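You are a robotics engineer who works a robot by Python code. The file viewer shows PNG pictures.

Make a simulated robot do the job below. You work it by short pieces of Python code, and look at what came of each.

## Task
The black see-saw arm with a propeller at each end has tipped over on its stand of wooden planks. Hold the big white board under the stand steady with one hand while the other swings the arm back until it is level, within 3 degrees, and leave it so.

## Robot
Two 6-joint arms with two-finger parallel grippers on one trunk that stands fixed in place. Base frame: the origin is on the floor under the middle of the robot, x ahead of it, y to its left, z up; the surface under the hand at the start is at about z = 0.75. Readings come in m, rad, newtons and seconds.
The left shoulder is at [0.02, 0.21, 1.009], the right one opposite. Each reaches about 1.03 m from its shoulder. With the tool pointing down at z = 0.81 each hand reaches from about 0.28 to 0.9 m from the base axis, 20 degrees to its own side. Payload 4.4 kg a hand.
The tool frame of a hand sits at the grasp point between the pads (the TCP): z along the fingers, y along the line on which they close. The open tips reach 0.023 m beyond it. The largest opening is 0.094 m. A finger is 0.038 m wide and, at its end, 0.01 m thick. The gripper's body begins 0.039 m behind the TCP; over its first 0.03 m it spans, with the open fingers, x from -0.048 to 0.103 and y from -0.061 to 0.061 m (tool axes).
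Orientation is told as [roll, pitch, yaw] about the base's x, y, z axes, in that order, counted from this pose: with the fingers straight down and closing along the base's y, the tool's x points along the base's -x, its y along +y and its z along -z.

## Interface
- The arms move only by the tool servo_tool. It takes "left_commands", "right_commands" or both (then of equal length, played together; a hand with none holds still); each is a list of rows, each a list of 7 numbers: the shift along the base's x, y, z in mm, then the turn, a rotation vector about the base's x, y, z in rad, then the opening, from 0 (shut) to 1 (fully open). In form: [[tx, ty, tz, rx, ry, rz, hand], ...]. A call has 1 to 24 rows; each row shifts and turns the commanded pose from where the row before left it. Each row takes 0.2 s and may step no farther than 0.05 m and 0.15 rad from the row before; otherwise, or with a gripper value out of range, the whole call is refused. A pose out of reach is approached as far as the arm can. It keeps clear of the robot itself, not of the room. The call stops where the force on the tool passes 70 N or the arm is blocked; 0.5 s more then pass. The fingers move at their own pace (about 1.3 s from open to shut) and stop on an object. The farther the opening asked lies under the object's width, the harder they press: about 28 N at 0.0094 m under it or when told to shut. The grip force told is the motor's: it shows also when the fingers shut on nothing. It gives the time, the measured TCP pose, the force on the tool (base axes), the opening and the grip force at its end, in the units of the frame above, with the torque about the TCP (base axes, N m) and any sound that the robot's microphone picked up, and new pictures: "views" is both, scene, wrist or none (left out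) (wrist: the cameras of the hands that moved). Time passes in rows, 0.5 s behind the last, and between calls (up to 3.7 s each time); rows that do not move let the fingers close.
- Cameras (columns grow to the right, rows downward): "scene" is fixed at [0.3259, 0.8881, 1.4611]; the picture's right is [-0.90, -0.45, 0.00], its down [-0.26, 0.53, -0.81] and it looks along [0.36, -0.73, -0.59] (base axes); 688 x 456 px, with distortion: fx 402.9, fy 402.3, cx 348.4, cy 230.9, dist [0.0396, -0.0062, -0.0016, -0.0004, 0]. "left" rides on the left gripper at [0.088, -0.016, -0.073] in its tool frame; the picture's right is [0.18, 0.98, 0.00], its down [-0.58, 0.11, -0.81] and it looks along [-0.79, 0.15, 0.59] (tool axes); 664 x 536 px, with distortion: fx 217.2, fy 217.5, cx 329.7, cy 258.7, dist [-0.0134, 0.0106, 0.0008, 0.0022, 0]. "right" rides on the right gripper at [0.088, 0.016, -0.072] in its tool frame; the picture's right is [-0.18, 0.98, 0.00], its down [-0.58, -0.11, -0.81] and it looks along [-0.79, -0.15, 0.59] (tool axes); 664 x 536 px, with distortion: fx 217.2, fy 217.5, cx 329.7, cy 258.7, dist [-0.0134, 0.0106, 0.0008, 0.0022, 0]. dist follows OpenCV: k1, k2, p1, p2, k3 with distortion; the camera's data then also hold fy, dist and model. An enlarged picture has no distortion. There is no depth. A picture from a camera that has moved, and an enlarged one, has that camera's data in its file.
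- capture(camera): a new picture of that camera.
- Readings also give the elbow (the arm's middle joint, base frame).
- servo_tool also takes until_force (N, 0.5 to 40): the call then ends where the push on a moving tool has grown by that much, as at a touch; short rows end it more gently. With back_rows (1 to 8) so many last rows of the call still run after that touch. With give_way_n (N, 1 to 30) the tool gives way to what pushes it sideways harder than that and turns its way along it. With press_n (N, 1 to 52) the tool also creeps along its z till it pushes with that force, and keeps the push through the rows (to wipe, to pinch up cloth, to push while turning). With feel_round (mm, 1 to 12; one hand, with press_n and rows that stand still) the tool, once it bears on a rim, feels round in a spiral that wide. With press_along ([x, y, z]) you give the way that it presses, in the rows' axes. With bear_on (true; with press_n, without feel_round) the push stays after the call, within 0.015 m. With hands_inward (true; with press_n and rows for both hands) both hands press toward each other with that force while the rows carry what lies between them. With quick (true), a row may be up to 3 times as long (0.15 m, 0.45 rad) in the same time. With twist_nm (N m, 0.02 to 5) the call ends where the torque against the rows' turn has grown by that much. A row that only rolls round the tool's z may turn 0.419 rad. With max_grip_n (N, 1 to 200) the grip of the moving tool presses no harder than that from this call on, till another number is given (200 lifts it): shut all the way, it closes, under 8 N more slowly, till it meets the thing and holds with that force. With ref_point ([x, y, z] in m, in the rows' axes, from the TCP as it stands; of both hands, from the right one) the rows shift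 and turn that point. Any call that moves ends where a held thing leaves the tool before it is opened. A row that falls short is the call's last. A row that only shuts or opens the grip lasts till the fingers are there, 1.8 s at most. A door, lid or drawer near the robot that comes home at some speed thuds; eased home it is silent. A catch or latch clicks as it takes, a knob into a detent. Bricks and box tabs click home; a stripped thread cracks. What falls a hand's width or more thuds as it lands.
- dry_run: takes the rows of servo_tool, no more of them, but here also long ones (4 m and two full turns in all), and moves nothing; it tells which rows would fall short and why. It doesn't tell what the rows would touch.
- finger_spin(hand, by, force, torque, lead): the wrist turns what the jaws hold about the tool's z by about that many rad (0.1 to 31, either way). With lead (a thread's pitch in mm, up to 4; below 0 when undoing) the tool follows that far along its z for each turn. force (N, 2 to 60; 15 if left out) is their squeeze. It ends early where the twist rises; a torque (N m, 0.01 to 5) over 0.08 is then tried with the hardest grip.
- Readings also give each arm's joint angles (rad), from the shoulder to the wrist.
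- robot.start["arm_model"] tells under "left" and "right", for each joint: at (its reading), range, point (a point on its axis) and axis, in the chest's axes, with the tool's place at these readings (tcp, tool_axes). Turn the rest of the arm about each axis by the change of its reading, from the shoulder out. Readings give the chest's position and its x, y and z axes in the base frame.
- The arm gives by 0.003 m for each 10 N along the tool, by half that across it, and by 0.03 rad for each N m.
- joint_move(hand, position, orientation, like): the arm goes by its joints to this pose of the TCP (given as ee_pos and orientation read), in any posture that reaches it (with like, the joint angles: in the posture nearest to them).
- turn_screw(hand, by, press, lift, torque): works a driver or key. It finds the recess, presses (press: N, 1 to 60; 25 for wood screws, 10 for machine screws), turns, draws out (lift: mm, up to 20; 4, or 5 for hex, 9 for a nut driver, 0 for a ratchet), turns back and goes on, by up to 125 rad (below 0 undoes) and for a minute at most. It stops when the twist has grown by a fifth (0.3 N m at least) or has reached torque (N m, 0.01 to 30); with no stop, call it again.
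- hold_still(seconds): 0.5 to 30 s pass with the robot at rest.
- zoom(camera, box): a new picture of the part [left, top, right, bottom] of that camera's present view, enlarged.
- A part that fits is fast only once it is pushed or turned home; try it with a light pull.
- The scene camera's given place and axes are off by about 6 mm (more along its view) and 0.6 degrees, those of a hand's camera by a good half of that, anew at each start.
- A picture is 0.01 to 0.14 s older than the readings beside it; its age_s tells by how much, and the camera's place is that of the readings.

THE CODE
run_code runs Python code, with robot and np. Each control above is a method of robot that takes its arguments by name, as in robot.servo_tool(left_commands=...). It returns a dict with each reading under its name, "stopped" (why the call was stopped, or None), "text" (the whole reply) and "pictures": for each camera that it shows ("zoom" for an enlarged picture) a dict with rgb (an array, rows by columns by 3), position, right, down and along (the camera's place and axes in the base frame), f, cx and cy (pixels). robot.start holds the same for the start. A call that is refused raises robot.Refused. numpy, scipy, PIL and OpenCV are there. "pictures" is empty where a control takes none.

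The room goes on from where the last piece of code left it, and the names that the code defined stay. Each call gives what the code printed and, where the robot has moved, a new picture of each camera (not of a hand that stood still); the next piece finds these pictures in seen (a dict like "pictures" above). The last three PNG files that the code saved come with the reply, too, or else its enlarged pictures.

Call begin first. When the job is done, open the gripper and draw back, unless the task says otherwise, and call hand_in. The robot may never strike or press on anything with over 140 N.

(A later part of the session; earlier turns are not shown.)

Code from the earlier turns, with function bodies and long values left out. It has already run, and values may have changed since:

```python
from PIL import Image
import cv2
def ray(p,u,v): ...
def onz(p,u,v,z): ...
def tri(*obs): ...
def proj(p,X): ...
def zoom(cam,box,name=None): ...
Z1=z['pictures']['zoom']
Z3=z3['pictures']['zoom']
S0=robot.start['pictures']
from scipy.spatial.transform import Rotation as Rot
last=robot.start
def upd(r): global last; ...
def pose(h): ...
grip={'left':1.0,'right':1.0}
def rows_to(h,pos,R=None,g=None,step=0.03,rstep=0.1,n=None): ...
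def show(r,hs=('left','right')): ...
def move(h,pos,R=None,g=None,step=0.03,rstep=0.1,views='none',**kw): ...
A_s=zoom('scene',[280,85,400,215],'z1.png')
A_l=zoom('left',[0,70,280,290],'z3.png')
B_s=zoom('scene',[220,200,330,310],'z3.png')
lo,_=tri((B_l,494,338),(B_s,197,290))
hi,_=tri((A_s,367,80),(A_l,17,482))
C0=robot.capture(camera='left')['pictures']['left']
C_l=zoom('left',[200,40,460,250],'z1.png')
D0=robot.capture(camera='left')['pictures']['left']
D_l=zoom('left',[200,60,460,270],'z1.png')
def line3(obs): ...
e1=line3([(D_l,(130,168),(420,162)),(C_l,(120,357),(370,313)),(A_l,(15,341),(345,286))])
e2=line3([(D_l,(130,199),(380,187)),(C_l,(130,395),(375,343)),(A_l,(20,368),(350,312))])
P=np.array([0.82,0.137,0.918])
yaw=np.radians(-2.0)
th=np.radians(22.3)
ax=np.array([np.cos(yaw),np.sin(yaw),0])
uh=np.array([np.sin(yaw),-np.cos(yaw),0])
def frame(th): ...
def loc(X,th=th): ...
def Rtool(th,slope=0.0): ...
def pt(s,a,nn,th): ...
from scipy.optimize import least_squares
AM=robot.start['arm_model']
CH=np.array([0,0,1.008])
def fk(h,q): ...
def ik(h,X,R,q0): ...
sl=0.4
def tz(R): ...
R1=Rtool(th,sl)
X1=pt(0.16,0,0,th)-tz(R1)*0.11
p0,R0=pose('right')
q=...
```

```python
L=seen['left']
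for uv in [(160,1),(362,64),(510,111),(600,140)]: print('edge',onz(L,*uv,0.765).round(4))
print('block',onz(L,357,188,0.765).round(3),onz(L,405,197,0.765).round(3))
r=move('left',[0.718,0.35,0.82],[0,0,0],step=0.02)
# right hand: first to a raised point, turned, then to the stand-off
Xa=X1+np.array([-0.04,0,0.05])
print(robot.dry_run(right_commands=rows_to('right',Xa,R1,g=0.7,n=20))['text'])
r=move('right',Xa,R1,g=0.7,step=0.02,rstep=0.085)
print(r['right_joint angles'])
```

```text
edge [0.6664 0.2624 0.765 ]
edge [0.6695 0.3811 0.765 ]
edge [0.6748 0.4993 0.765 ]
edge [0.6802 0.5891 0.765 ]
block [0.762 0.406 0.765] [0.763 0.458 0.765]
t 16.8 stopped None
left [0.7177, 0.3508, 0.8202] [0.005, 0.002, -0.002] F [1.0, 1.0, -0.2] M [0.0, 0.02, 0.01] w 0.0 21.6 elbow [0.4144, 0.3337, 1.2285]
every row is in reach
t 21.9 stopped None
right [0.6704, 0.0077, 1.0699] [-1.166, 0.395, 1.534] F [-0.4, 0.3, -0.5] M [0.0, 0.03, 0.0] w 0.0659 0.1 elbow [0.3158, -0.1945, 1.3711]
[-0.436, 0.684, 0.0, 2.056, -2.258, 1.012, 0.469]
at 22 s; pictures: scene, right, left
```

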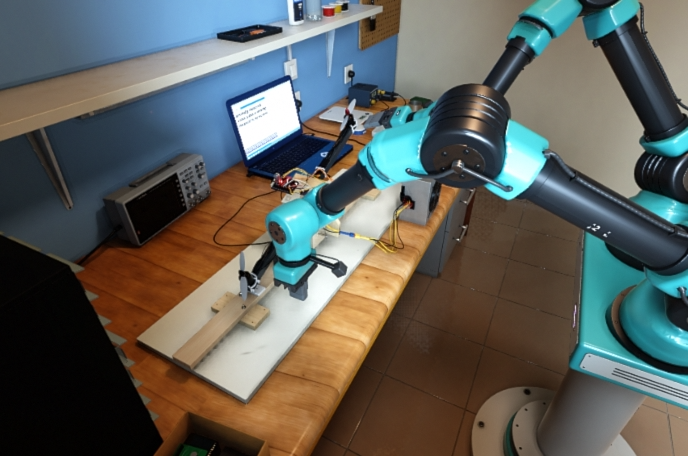

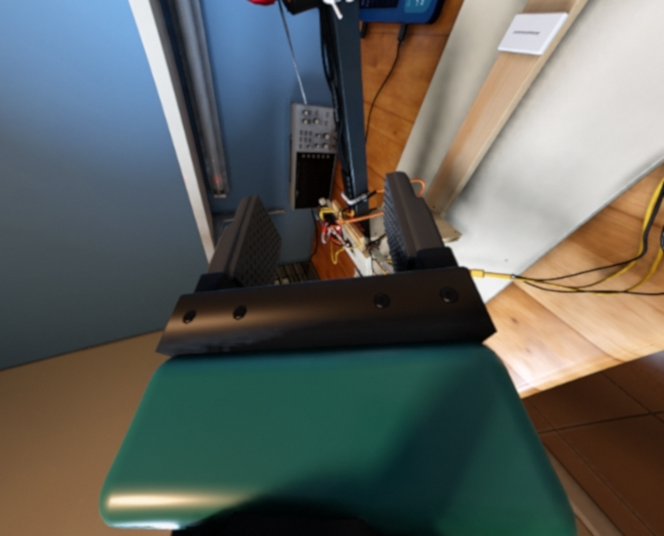

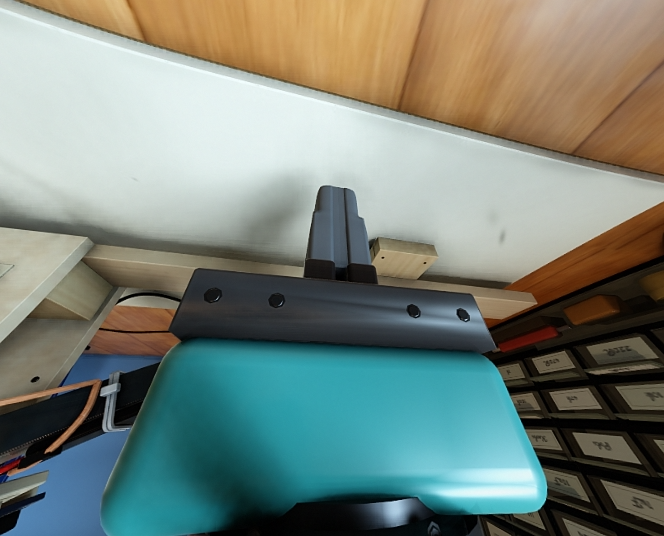

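```python
def do(r):
    m=dict(last);m.update(r);upd(m);show(r);return r
r=do(robot.servo_tool(left_commands=[[0,0,-3,0,0,0,0]]*18,until_force=4,views='none'))
print(r['text'][:300])
```

```text
t 24.8 stopped stopped in row 12 (left hand): the force on the tool changed by as much as was asked; the commanded pose now lies on the row's line, as far along as the tool got
left [0.7179, 0.3504, 0.7889] [0.003, 0.002, -0.002] F [-0.2, -0.2, 0.8] M [0.0, -0.02, 0.02] w 0.0 21.8 elbow [0.4264, 0.3341, 1.2109]
right [0.67, 0.0077, 1.0699] [-1.166, 0.39, 1.533] F [-1.0, -0.2, -0.3] M [-0.02, 0.02, 0.01] w 0.0659 0.1 elbow [0.3158, -0.1945, 1.3711]
t: 24.8
left_ee_pos: [0.7179, 0.3504, 0.7889]
left_orientation: [0.003, 0.002, -0.002]
left_ft_force: [-0.2, -0.2, 0.8]
left_moment: [0.0, -0.02, 0.02]
left_gripper_width: 0.0
left_grip_force: 21.8
left_joint angles: [0.12, 0.963, 0.0, 1.452, -0.525, 0.757, 0.269]
left_elbow: [0.4264, 0.3341, 1.2109
at 25 s; pictures: scene, left
```

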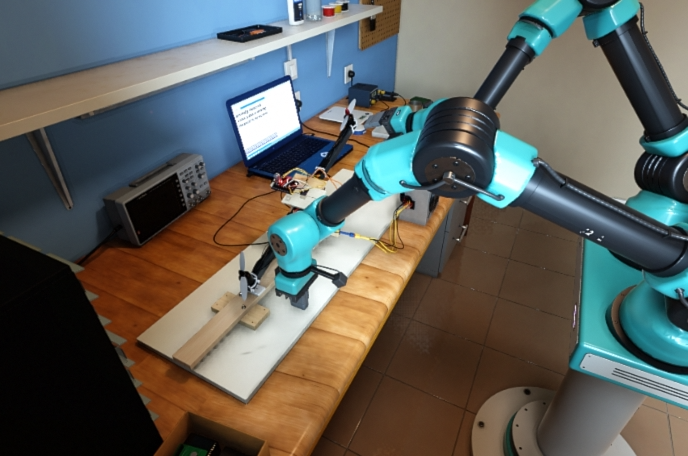

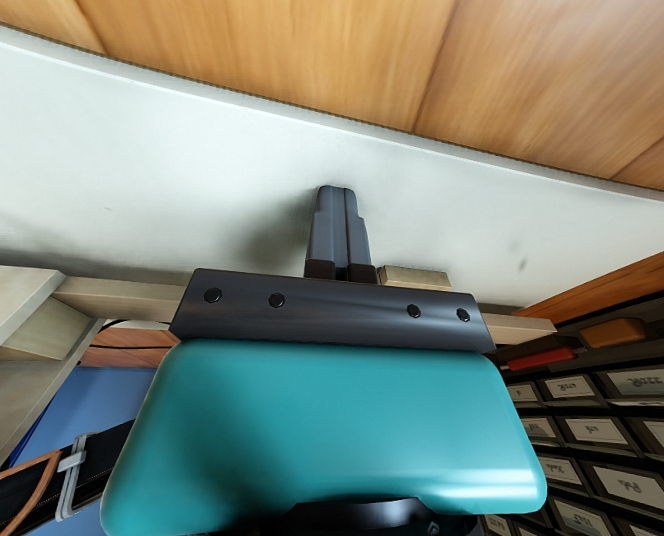

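```python
r=do(robot.servo_tool(left_commands=[[0,0,0,0,0,0,0]]*8,press_n=20,bear_on=True,views='none'))
print(r['text'][:200])
X2=pt(0.16,0,0.002,th)-tz(R1)*0.07
r=move('right',X2,R1,step=0.015)
show(r)
E_r=robot.capture(camera='right')['pictures']['right']
def overlay(p,th,name,scale=1):
    im=p['rgb'].copy()
    for a,nn,c in [(-0.01,-0.007,(255,0,0)),(-0.009,0.010,(0,255,0))]:
        pts=proj(p,[pt(s,a,nn,th) for s in np.linspace(-0.26,0.26,27)])
        for u,v in pts:
            if abs(u)<2000 and abs(v)<2000: cv2.circle(im,(int(round(u)),int(round(v))),1,c,-1)
    Image.fromarray(im).save(name)
E2=zoom('right',[220,20,460,260]);overlay(E2,th,'z1.png')
```

```text
t 26.6 stopped None
left [0.7179, 0.3505, 0.7888] [0.003, 0.001, -0.002] F [-5.1, 0.3, 20.0] M [-0.1, 0.05, -0.03] w 0.0 21.9 elbow [0.4256, 0.3339, 1.2113]
right [0.6696, 0.0076, 1.0702] [-1.166, 0.39, 1.533] F [0.3, 0.0, -0.1] M [-0.01, 0.01, 0.02] w 0.0659 0.0 elbow [0.3158, -0.1945, 1.3711]
t: 26.6
left_ee_pos: [0.7179, 0.3505, 0.7888]
left_orientation: [0.003, 0.001, -0.002]
left_ft_force: [-5.1, 0.3, 20.0]
left_mean force: [-5.23, -0.59, 18.31]
left_still pressing with: 20
left_moment:
t 28.5 stopped None
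right [0.7506, 0.0033, 1.0063] [-1.17, 0.389, 1.538] F [0.0, 0.6, 0.0] M [0.03, 0.02, 0.01] w 0.0659 0.0 elbow [0.3807, -0.1856, 1.3076]
t 28.5 stopped None
left [0.7179, 0.3505, 0.7888] [0.003, 0.001, -0.002] F [-6.0, -1.5, 20.8] M [-0.1, 0.08, 0.0] w 0.0 22.0 elbow [0.4256, 0.3339, 1.2113]
right [0.7506, 0.0033, 1.0063] [-1.17, 0.389, 1.538] F [0.0, 0.6, 0.0] M [0.03, 0.02, 0.01] w 0.0659 0.0 elbow [0.3807, -0.1856, 1.3076]
at 28 s; pictures: scene, right, z1.png
```

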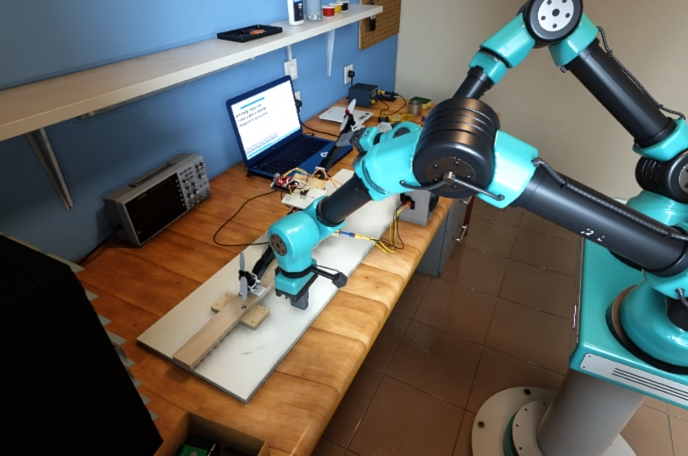

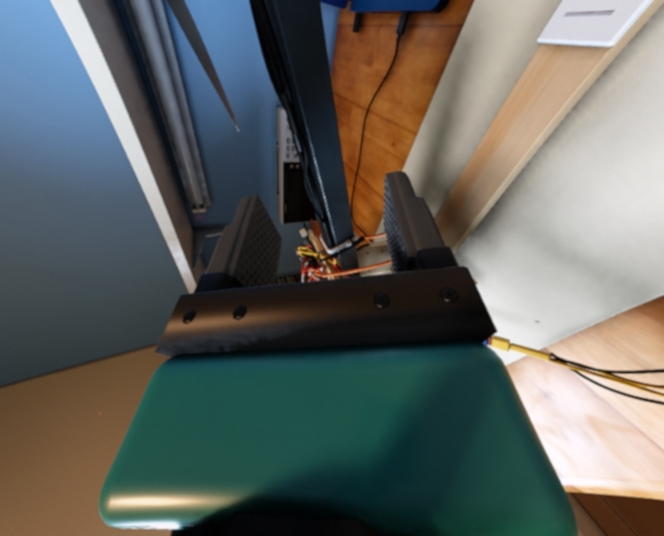

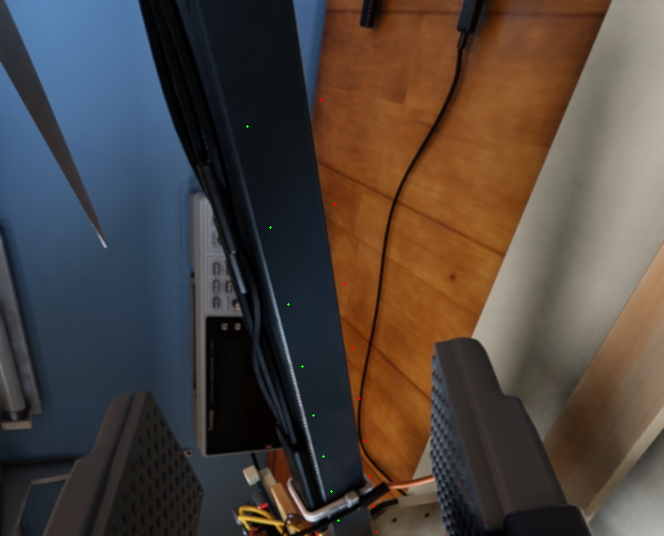

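```python
X,e=tri((E2,105,247),(D_l,245,245),(C_l,182,458),(A_l,138,413));print(X,e,loc(X))
X3=pt(0.158,0,0.004,th)
r=move('right',X3,R1,g=0.6,step=0.008,until_force=3)
show(r)
F_s=zoom('scene',[280,85,420,215],'z1.png')
```

```text
[ 0.80667798 -0.0313539   1.03794041] [0.0062, 0.0032, 0.0028, 0.0012] [ 0.2016 -0.0074  0.0469]
t 31.8 stopped None
right [0.8153, -0.0095, 0.9808] [-1.17, 0.389, 1.538] F [0.0, 0.5, -0.5] M [0.0, -0.01, 0.0] w 0.056 0.0 elbow [0.4151, -0.1854, 1.2632]
t 31.8 stopped None
left [0.7179, 0.3505, 0.7888] [0.003, 0.001, -0.002] F [-5.5, -0.7, 19.9] M [-0.11, 0.06, 0.0] w 0.0 21.8 elbow [0.4256, 0.3339, 1.2113]
right [0.8153, -0.0095, 0.9808] [-1.17, 0.389, 1.538] F [0.0, 0.5, -0.5] M [0.0, -0.01, 0.0] w 0.056 0.0 elbow [0.4151, -0.1854, 1.2632]
at 32 s; pictures: scene, right, z1.png
```

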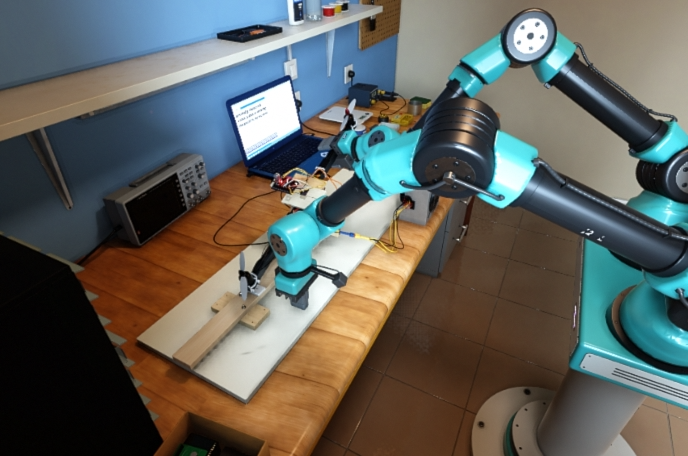

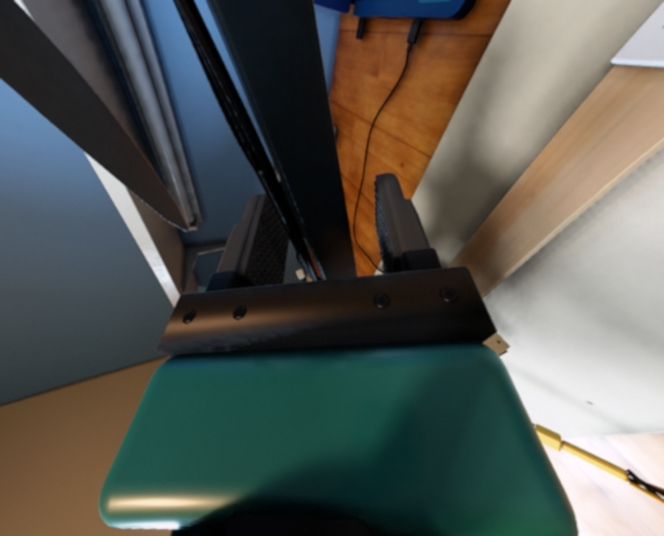

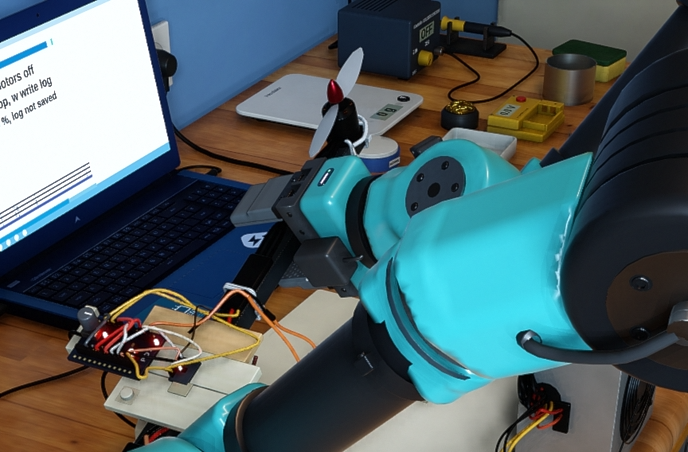

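```python
grip['right']=0.45
r=do(robot.servo_tool(right_commands=[[0,0,0,0,0,0,0.45]]*3,views='none'))
thh=th
def swing(to,n,**kw):
    global thh
    ts=np.linspace(thh,to,n+1);rows=[]
    for a,b in zip(ts[:-1],ts[1:]):
        rows.append([*((pt(0.158,0,0.004,b)-pt(0.158,0,0.004,a))*1000).tolist(),*(Rtool(b,sl)*Rtool(a,sl).inv()).as_rotvec().tolist(),grip['right']])
    r=do(robot.servo_tool(right_commands=rows,views='none',**kw))
    p,R=pose('right');xt=R.apply([-1,0,0]);
    thh=to if not r['stopped'] else np.arcsin(xt[2])
    print('hand angle',np.degrees(np.arcsin(xt[2])),'loc',loc(p,thh));return r
r=swing(np.radians(14.3),12,until_force=12)
G_s=zoom('scene',[220,85,400,305],'z1.png')
```

```text
t 32.8 stopped None
left [0.718, 0.3505, 0.7888] [0.003, 0.001, -0.002] F [-5.7, -1.3, 20.6] M [-0.06, 0.07, -0.05] w 0.0 21.3 elbow [0.4256, 0.3339, 1.2113]
right [0.815, -0.0097, 0.9811] [-1.17, 0.389, 1.538] F [0.3, -0.2, 0.0] M [-0.01, -0.01, 0.0] w 0.0419 0.0 elbow [0.4141, -0.184, 1.2651]
t 35.6 stopped None
left [0.718, 0.3505, 0.7888] [0.003, 0.001, -0.002] F [-4.9, -1.5, 21.4] M [-0.09, 0.13, -0.03] w 0.0 21.5 elbow [0.4256, 0.3339, 1.2113]
right [0.8156, -0.0162, 0.96] [-1.17, 0.249, 1.537] F [0.2, -0.3, -0.7] M [-0.02, -0.01, 0.0] w 0.0419 0.1 elbow [0.4181, -0.1973, 1.2547]
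hand angle 14.2666490987575 loc [0.1589 0.0009 0.0028]
at 36 s; pictures: scene, right, z1.png
```

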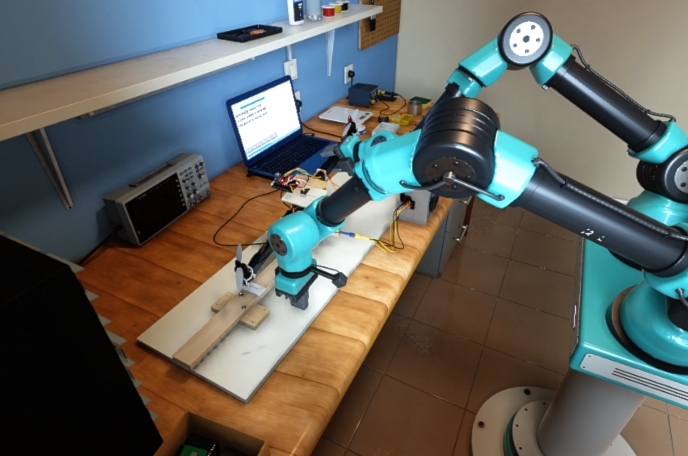

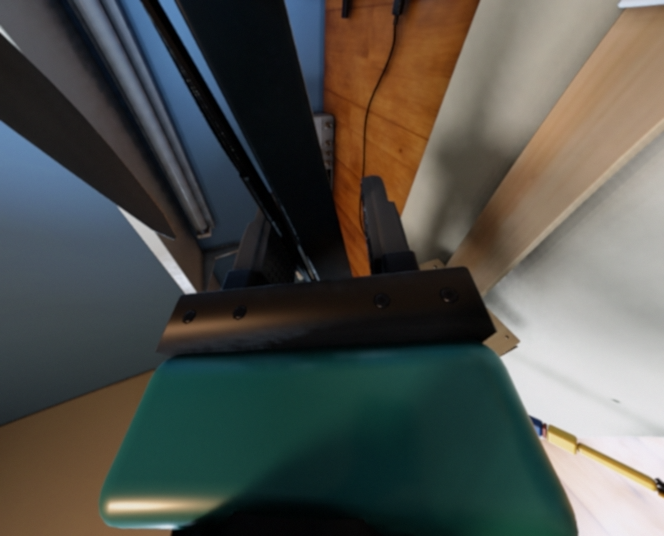

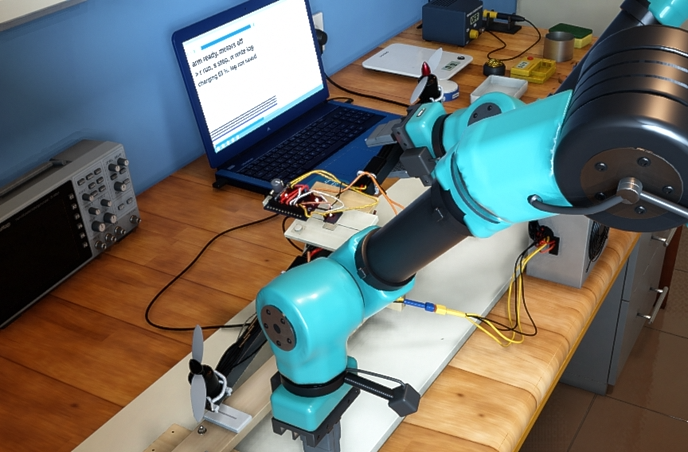

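```python
def rotP(X,t): return P+Rot.from_rotvec(ax*(th-t)).apply(np.array(X)-P)
# anchor the two spinner tips on the scene camera's own rays
def onray(p,u,v,X):
    o,d=ray(p,u,v);return o+d*((X-o)@d)
hi_s=onray(A_s,367,80,hi);lo_s=onray(B_s,197,290,lo)
def ang(p,uv,X):
    ts=np.radians(np.arange(-15,25,0.05));e=np.linalg.norm(proj(p,np.array([rotP(X,t) for t in ts]))-np.array(uv),axis=1)
    return round(float(np.degrees(ts[e.argmin()])),2),round(float(e.min()),1)
print(loc(rotP(hi,0),0),loc(hi))
print(ang(G_s,(425,62),hi_s),ang(G_s,(191,360),lo_s))
r=swing(np.radians(4),16,until_force=12)
H1=zoom('scene',[310,90,400,170],'z1.png');H2=zoom('scene',[200,210,290,290],'z2.png')
```

```text
[0.2701 0.0062 0.0669] [0.2701 0.0062 0.0669]
(15.95, 0.2) (15.85, 0.5)
t 39.2 stopped None
left [0.718, 0.3505, 0.7888] [0.003, 0.001, -0.002] F [-5.0, -1.2, 20.0] M [-0.1, 0.11, 0.0] w 0.0 22.0 elbow [0.4256, 0.3339, 1.2113]
right [0.8153, -0.0215, 0.9323] [-1.169, 0.069, 1.533] F [0.1, -0.1, -0.3] M [-0.02, 0.0, -0.01] w 0.0419 0.0 elbow [0.4293, -0.2119, 1.2413]
hand angle 3.95340878640268 loc [0.1592 0.0008 0.0032]
at 39 s; pictures: scene, right, z1.png, z2.png
```

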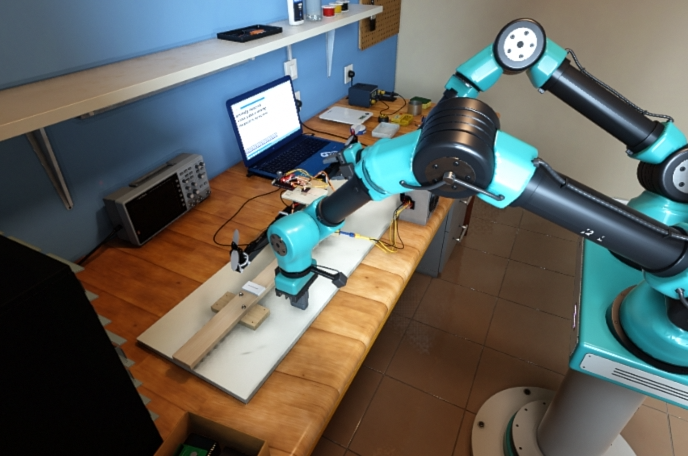

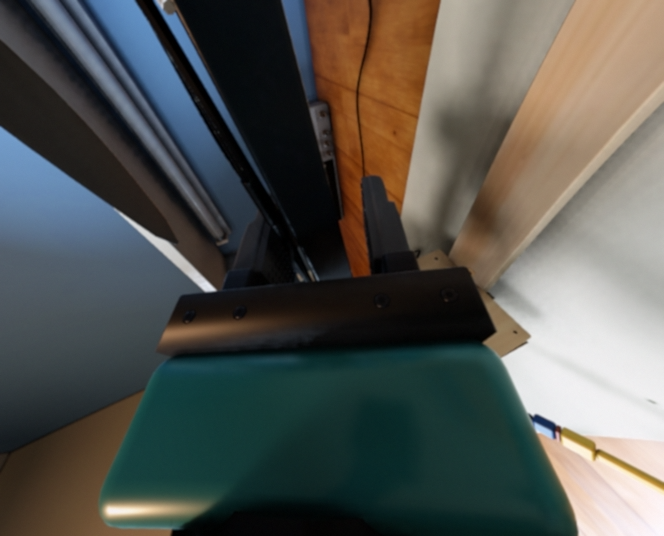

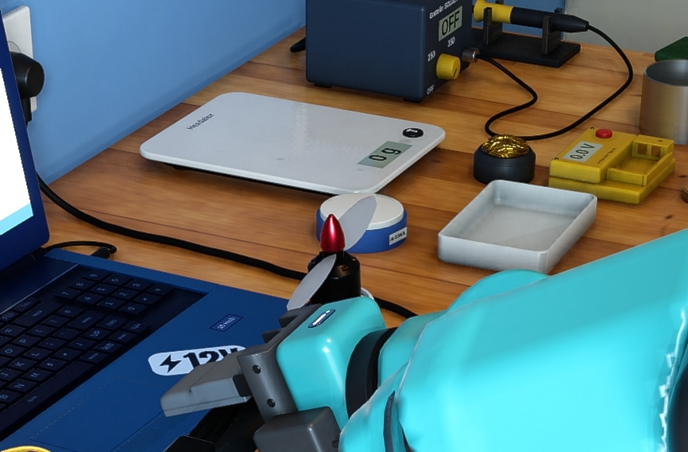

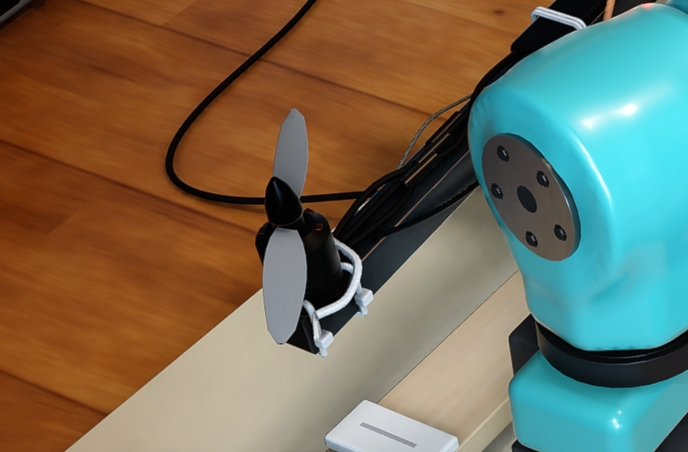

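```python
a1=ang(H1,(332,215),hi_s);a2=ang(H2,(275,178),lo_s);print(a1,a2)
cur=(a1[0]+a2[0])/2
r=swing(thh-np.radians(cur-0.2),14,until_force=12)
H1=zoom('scene',[310,100,400,180],'z1.png');H2=zoom('scene',[200,200,290,280],'z2.png')
print(proj(H1,rotP(hi_s,0)),proj(H2,rotP(lo_s,0)))
```

```text
(6.05, 0.3) (5.7, 2.1)
t 42.4 stopped None
left [0.718, 0.3505, 0.7888] [0.003, 0.001, -0.002] F [-4.2, -1.4, 20.3] M [-0.08, 0.11, -0.01] w 0.0 21.6 elbow [0.4256, 0.3339, 1.2113]
right [0.8146, -0.022, 0.9174] [-1.168, -0.033, 1.537] F [0.2, -0.6, 0.2] M [-0.01, -0.03, -0.03] w 0.0419 0.1 elbow [0.4346, -0.2159, 1.2328]
hand angle -1.8907607239317092 loc [0.159  0.0002 0.0041]
[[338.92197881 205.16675948]] [[275.0863617  167.35973021]]
at 42 s; pictures: scene, right, z1.png, z2.png
```

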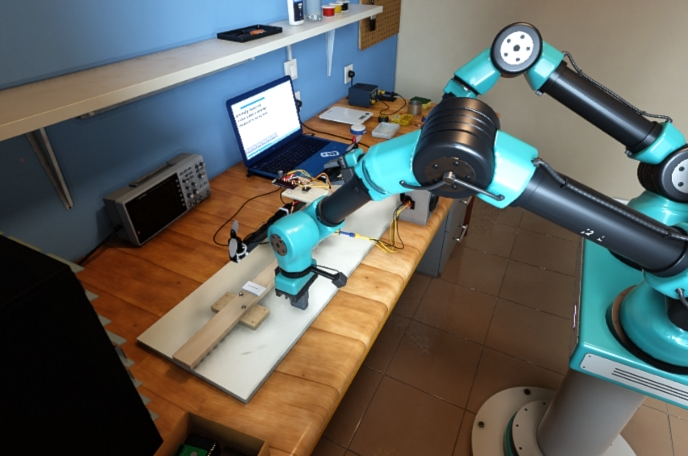

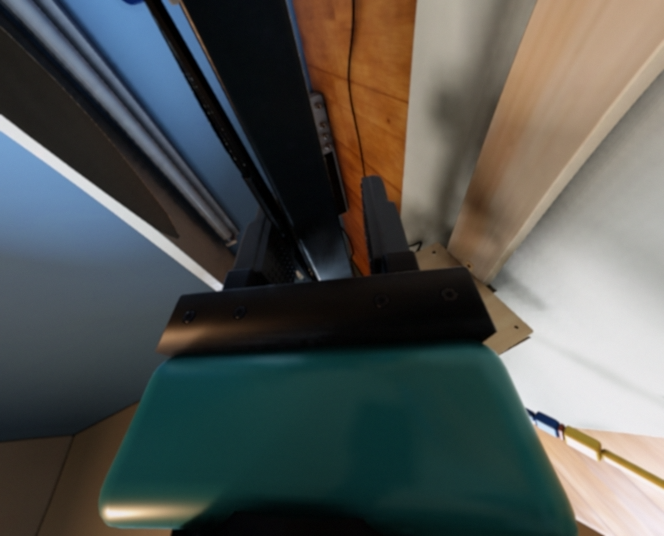

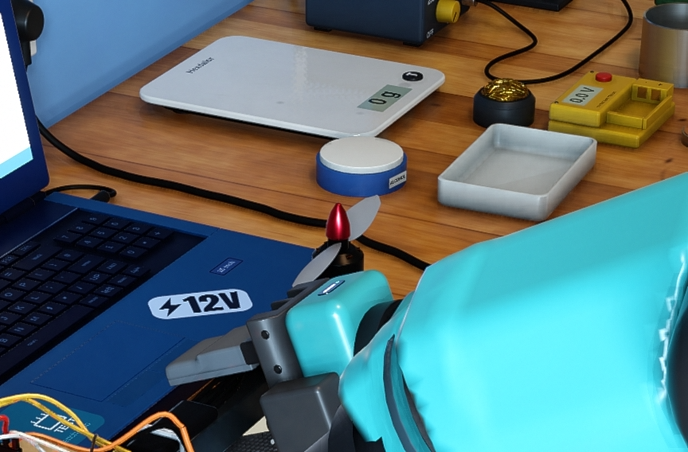

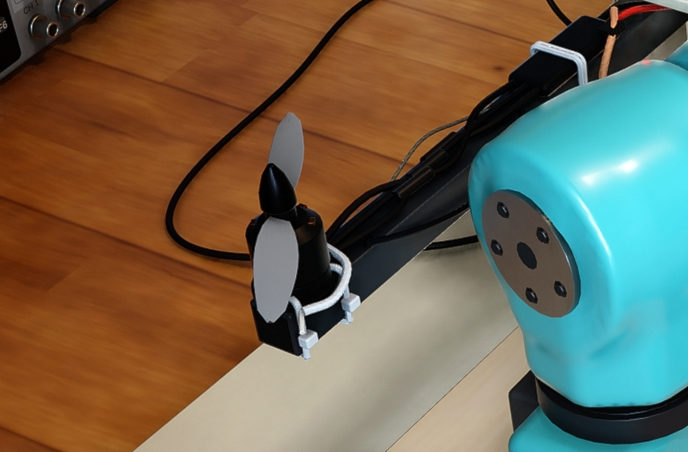

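```python
print(ang(H1,(338,204),hi_s),ang(H2,(271,164),lo_s))
grip['right']=0.62
r=do(robot.servo_tool(right_commands=[[0,0,1,0,0,0,0.62]]*4,views='none'))
r=do(robot.hold_still(seconds=4))
H1=zoom('scene',[310,100,400,180],'z1.png');H2=zoom('scene',[200,200,290,280],'z2.png')
```

```text
(0.15, 0.8) (-0.25, 4.1)
t 43.7 stopped None
left [0.718, 0.3505, 0.7888] [0.003, 0.001, -0.002] F [-5.9, -0.9, 20.0] M [-0.12, 0.07, -0.04] w 0.0 22.0 elbow [0.4256, 0.3339, 1.2113]
right [0.8153, -0.0227, 0.9215] [-1.168, -0.033, 1.537] F [-0.5, 0.7, 0.7] M [-0.01, 0.04, -0.03] w 0.0582 0.0 elbow [0.4339, -0.2165, 1.2318]
t 47.7 stopped None
left [0.7181, 0.3505, 0.7888] [0.003, 0.001, -0.002] F [-4.9, 0.3, 20.8] M [-0.1, 0.08, -0.03] w 0.0 21.9 elbow [0.4256, 0.3339, 1.2113]
right [0.815, -0.0227, 0.9219] [-1.168, -0.033, 1.537] F [0.3, 0.0, -0.3] M [0.02, -0.01, 0.01] w 0.0582 0.1 elbow [0.4339, -0.2165, 1.2318]
at 48 s; pictures: scene, right, z1.png, z2.png
```

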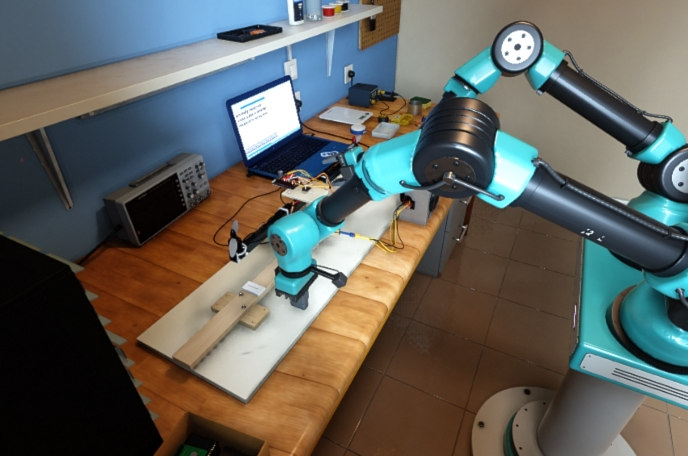

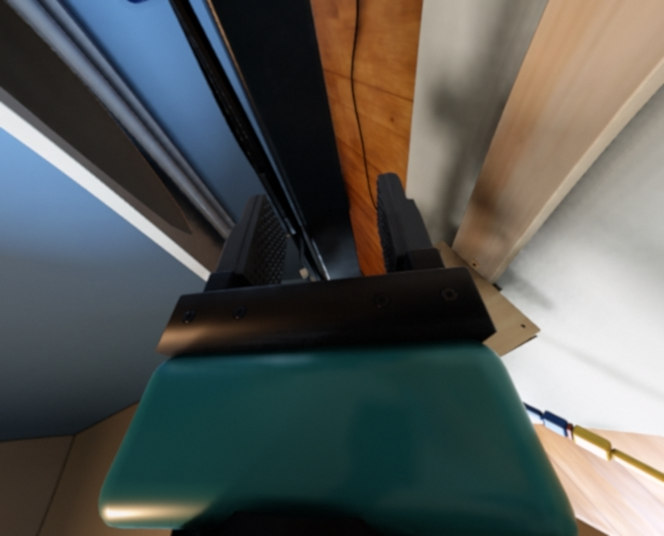

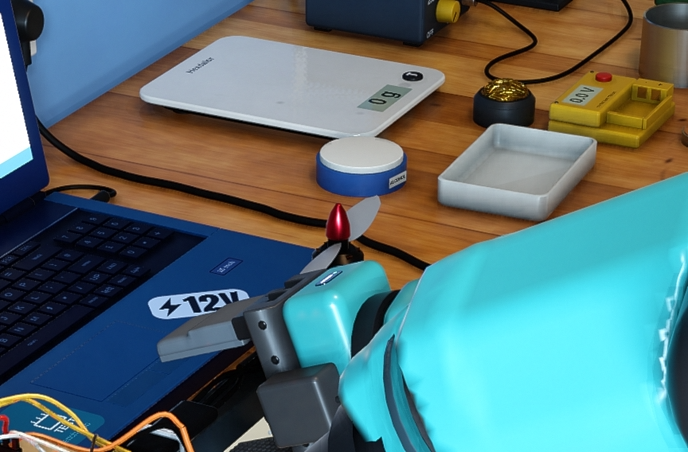

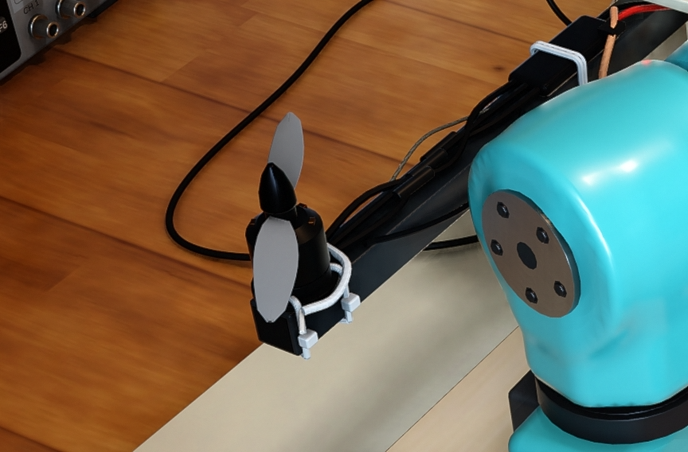

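```python
p,R=pose('right')
r=move('right',p-tz(R)*0.08,R,step=0.008)
p,R=pose('right')
r=move('right',p+np.array([-0.08,0,0.10]),R,step=0.02)
I_r=robot.capture(camera='right')['pictures']['right']
r=move('right',[0.60,-0.22,1.12],R,step=0.03,g=1.0)
show(r)
```

```text
t 50.3 stopped None
right [0.7414, -0.0189, 0.953] [-1.168, -0.033, 1.537] F [-0.7, 0.0, 0.5] M [-0.02, 0.0, 0.01] w 0.0582 0.1 elbow [0.3983, -0.2231, 1.2885]
t 52.2 stopped None
right [0.663, -0.0214, 1.0513] [-1.167, -0.03, 1.538] F [-0.3, -0.2, -0.5] M [0.02, -0.01, -0.03] w 0.0582 0.0 elbow [0.3137, -0.2384, 1.3715]
t 54.2 stopped None
right [0.6023, -0.2091, 1.1191] [-1.163, -0.026, 1.527] F [-0.8, -0.3, -0.8] M [0.02, -0.01, -0.02] w 0.0939 0.2 elbow [0.1839, -0.3586, 1.4214]
t 54.2 stopped None
left [0.7182, 0.3505, 0.7888] [0.003, 0.001, -0.002] F [-3.6, 0.2, 20.0] M [-0.06, 0.12, -0.05] w 0.0 22.0 elbow [0.4256, 0.3339, 1.2113]
right [0.6023, -0.2091, 1.1191] [-1.163, -0.026, 1.527] F [-0.8, -0.3, -0.8] M [0.02, -0.01, -0.02] w 0.0939 0.2 elbow [0.1839, -0.3586, 1.4214]
at 54 s; pictures: scene, right
```

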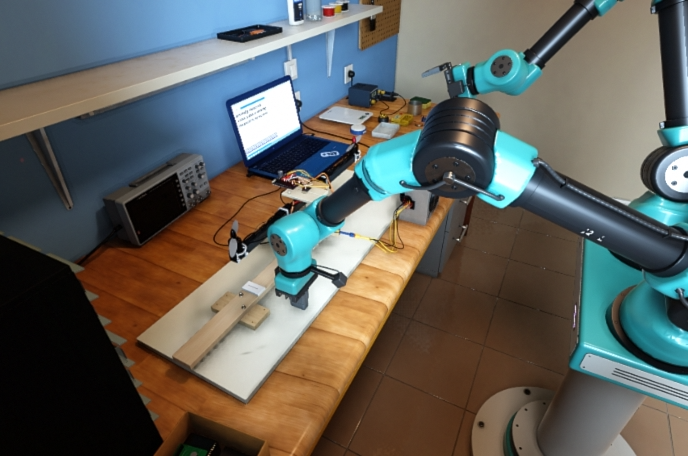

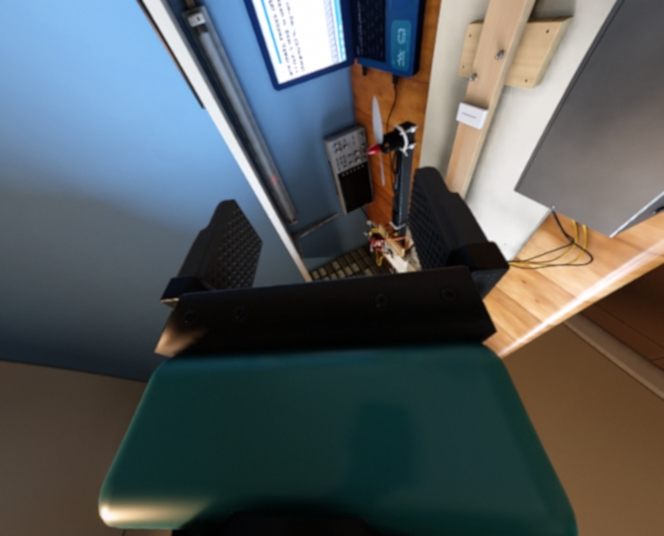

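```python
r=do(robot.servo_tool(left_commands=[[0,0,3,0,0,0,0]]*4+[[-2,0,6,0,0,0,0]]*3,views='none'))
r=move('left',[0.63,0.35,0.92],[0,0,0],step=0.015)
r=move('left',[0.58,0.30,1.08],[0,-0.45,0],g=1.0,step=0.025)
J0=robot.capture(camera='left')['pictures']['left']
r=move('left',[0.55,0.14,1.12],[0,-0.5,0],step=0.025)
r=do(robot.hold_still(seconds=3))
K0=robot.capture(camera='left')['pictures']['left']
K1=zoom('left',[90,60,330,250],'z1.png');K2=zoom('left',[300,80,500,240],'z2.png')
K3=zoom('scene',[190,110,420,320],'z3.png')
```

```text
t 55.9 stopped None
left [0.7119, 0.3498, 0.8093] [0.003, 0.002, -0.002] F [-0.3, 0.7, 0.2] M [0.01, 0.0, -0.04] w 0.0 21.7 elbow [0.4122, 0.3357, 1.2264]
right [0.6028, -0.2087, 1.119] [-1.163, -0.026, 1.525] F [0.4, -0.1, -0.4] M [-0.02, 0.02, 0.02] w 0.0939 0.1 elbow [0.1858, -0.3616, 1.4233]
t 58.3 stopped None
left [0.6278, 0.3492, 0.9215] [0.003, 0.001, -0.002] F [0.6, -0.5, -0.1] M [0.01, -0.04, 0.01] w 0.0 21.7 elbow [0.3284, 0.3507, 1.3361]
t 60.1 stopped None
left [0.5814, 0.301, 1.0779] [-0.006, -0.448, 0.003] F [0.7, -0.9, 0.1] M [0.04, -0.04, 0.03] w 0.0942 0.1 elbow [0.1775, 0.3507, 1.4289]
t 61.9 stopped None
left [0.5517, 0.1406, 1.1212] [0.008, -0.503, -0.004] F [-0.2, 0.1, -0.7] M [-0.02, -0.02, 0.05] w 0.0942 0.0 elbow [0.163, 0.3067, 1.4473]
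t 64.9 stopped None
left [0.5518, 0.141, 1.1212] [0.006, -0.503, -0.003] F [1.0, -0.3, -0.2] M [0.03, -0.01, 0.0] w 0.0942 0.1 elbow [0.163, 0.3067, 1.4473]
right [0.6033, -0.208, 1.1185] [-1.162, -0.027, 1.526] F [-0.3, -0.3, -0.1] M [0.0, -0.01, -0.02] w 0.0939 0.0 elbow [0.1799, -0.3617, 1.4215]
at 65 s; pictures: scene, left, z1.png, z2.png, z3.png
```

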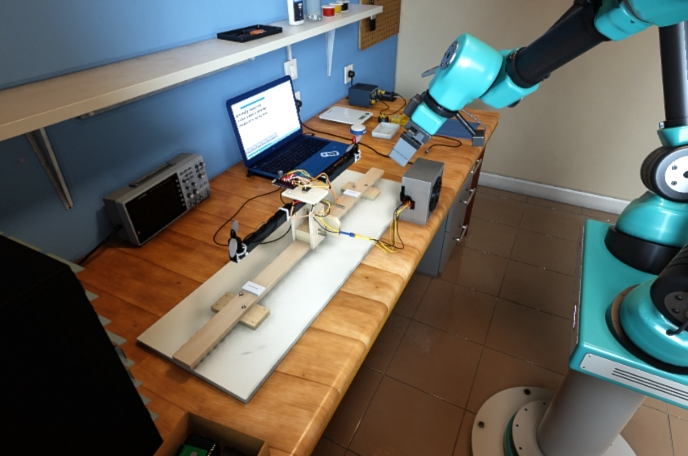

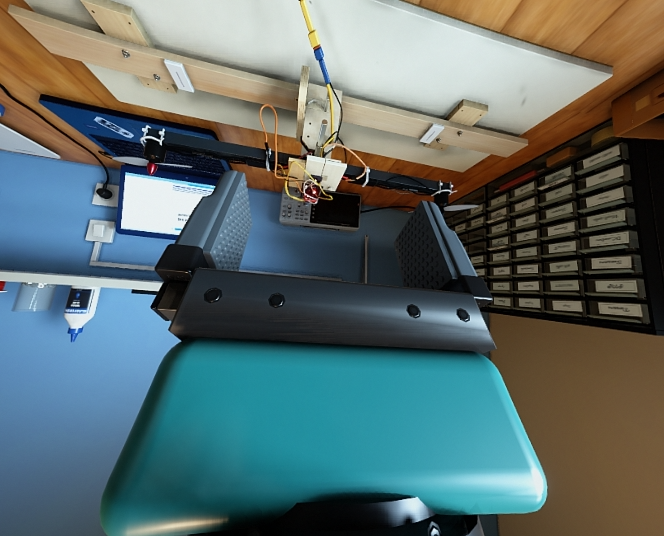

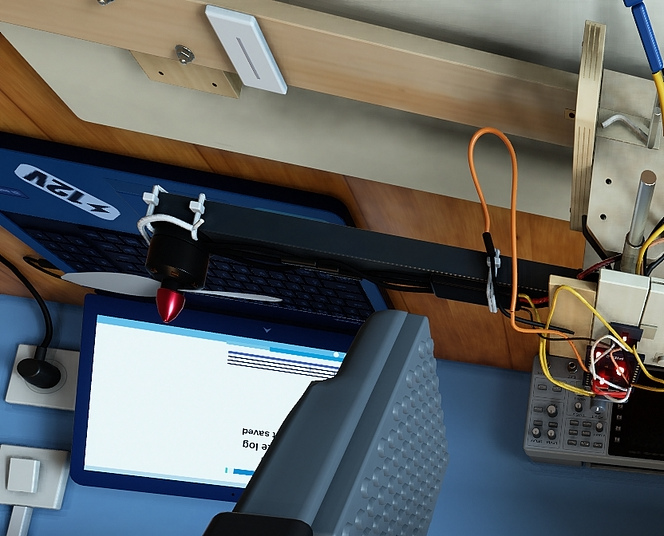

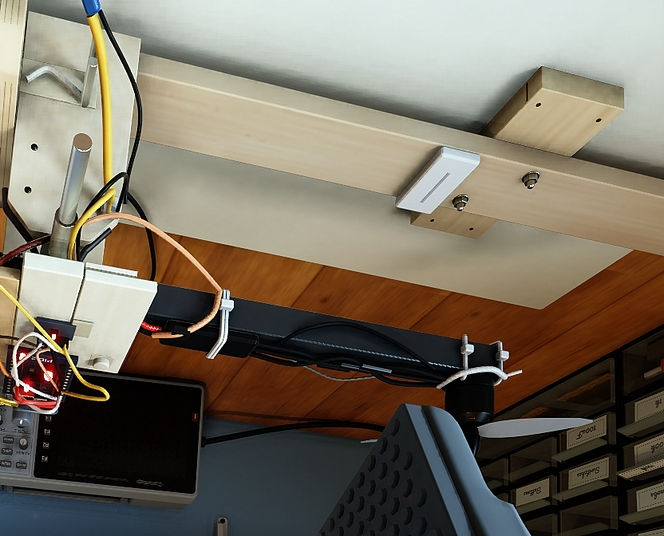

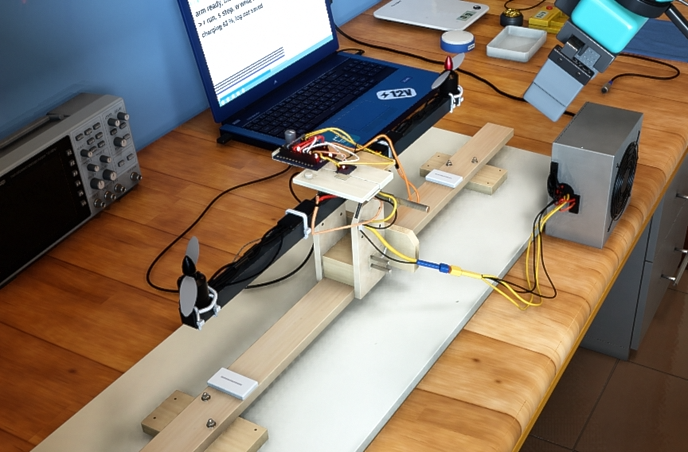

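```python
# tube's near lower edge, intersected with the vertical plane of its near face; plank edge as a level reference
def onplane(p,u,v,a):
    o,d=ray(p,u,v);return o+d*((P+a*ax-o)@ax)/(d@ax)
def tilt(a,b): d=a-b;return round(float(np.degrees(np.arctan2(d[2],np.hypot(d[0],d[1])))),2)
a=onplane(K1,210,201,-0.01);b=onplane(K2,455,339,-0.01);print('tube edge',a.round(4),b.round(4),tilt(a,b))
a=onplane(K1,290,4,-0.025);b=onplane(K2,640,174,-0.025);print('plank edge',a.round(4),b.round(4),tilt(a,b))
h_,e=tri((K1,169,322),(K3,449,56));print('red tip',h_.round(4),e,ang(K3,(449,56),hi_s),ang(K3,(187,256),lo_s))
ta,e=tri((K1,150,198),(K3,460,96));tb,e2=tri((K2,502,355),(K3,200,322));print('tie heads',ta.round(4),tb.round(4),e,e2,tilt(ta,tb))
r=move('left',[0.55,0.29,1.18],[0,-0.2,0],step=0.025)
r=do(robot.hold_still(seconds=10))
S1=robot.capture(camera='scene')['pictures']['scene']
H1=zoom('scene',[310,100,400,180],'z1.png');H2=zoom('scene',[200,200,290,280],'z2.png')
bl=(0.5*S1['rgb']+0.5*S0['scene']['rgb']).astype(np.uint8)[80:420,100:500]
Image.fromarray(bl).resize((1000,850),Image.LANCZOS).save('z3.png')
```

```text
tube edge [ 0.8015 -0.1062  0.9113] [0.8188 0.3898 0.9075] 0.43
plank edge [ 0.7875 -0.0763  0.7848] [0.8081 0.512  0.7783] 0.63
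red tip [ 0.8085 -0.1198  0.9895] [0.0035, 0.0035] (0.1, 0.1) (-0.25, 1.1)
tie heads [ 0.7965 -0.134   0.9249] [0.8133 0.4152 0.9199] [0.0054, 0.0054] [0.0034, 0.0034] 0.53
t 66.7 stopped None
left [0.5508, 0.289, 1.1802] [-0.007, -0.201, 0.001] F [0.1, 0.0, 0.3] M [0.01, 0.06, 0.0] w 0.0942 0.0 elbow [0.1467, 0.3398, 1.4398]
t 76.7 stopped None
left [0.551, 0.2885, 1.1797] [-0.005, -0.202, -0.001] F [0.2, 0.3, 1.3] M [-0.03, -0.03, -0.04] w 0.0942 0.0 elbow [0.1438, 0.339, 1.4422]
right [0.6034, -0.208, 1.1185] [-1.162, -0.027, 1.526] F [0.3, -0.3, -0.5] M [0.02, -0.04, 0.01] w 0.0939 0.1 elbow [0.1848, -0.3586, 1.4203]
at 77 s; pictures: scene, left, z1.png, z2.png, z3.png
```

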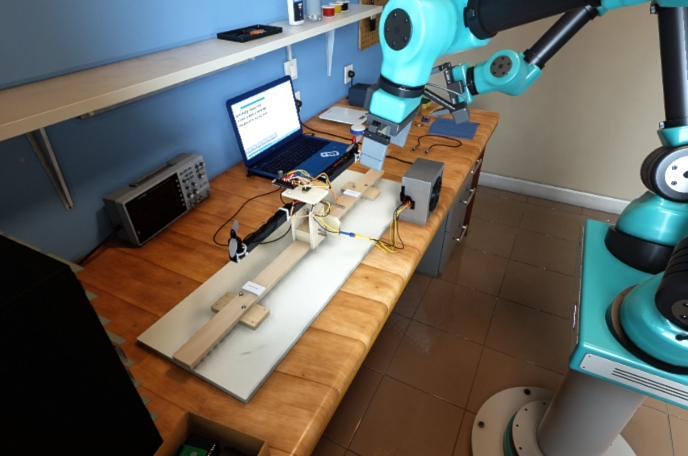

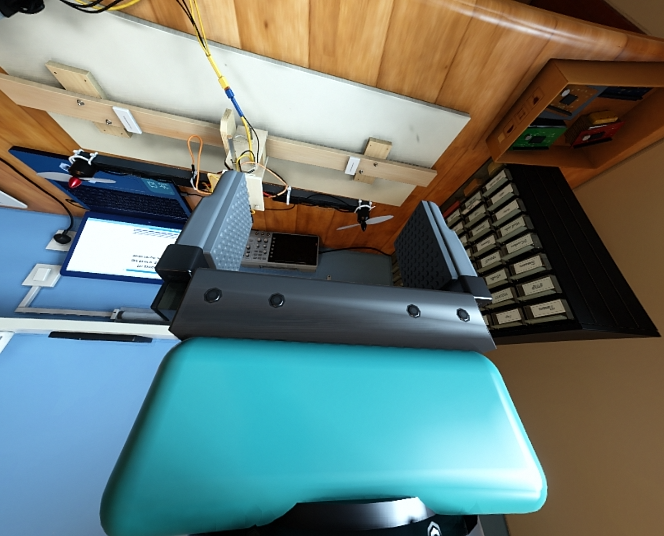

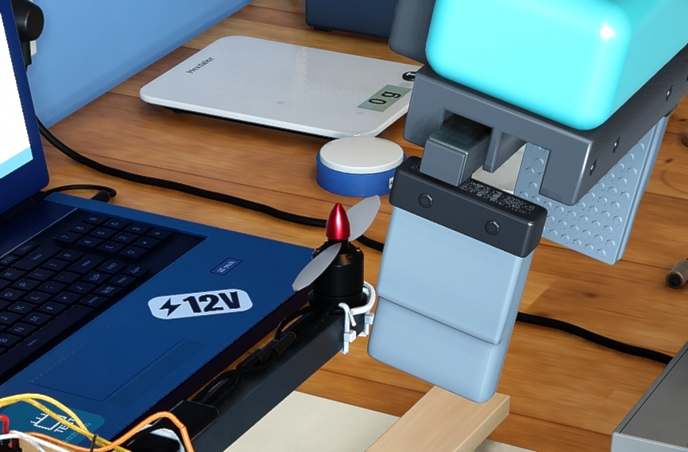

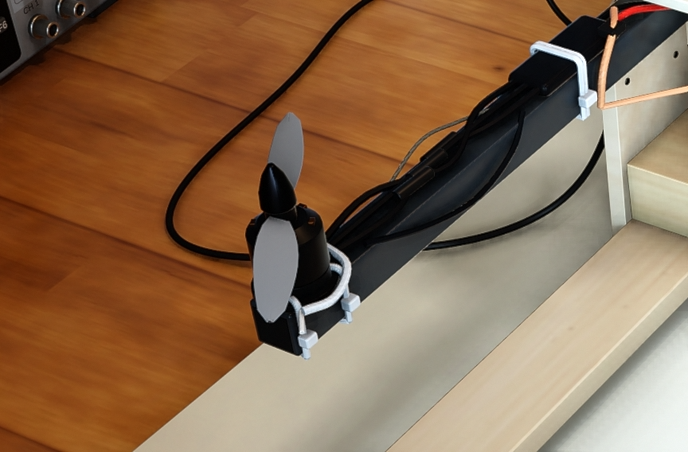

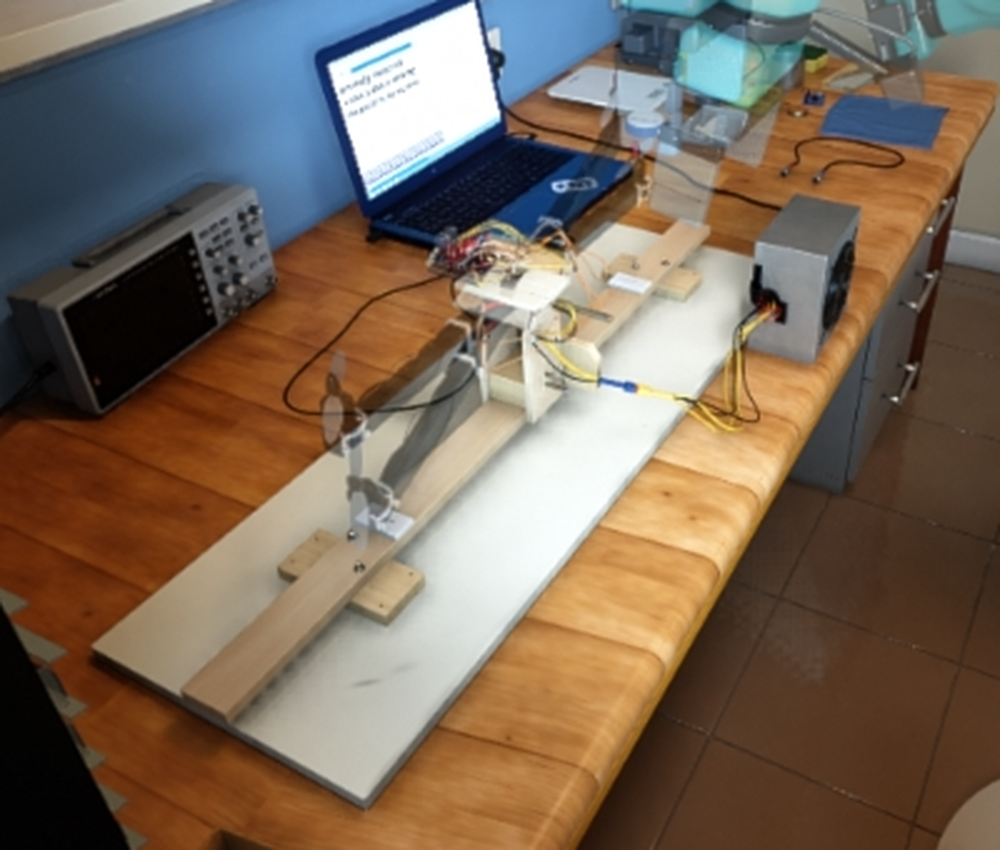

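Request:
hand_in()

```text
Handed in.
```

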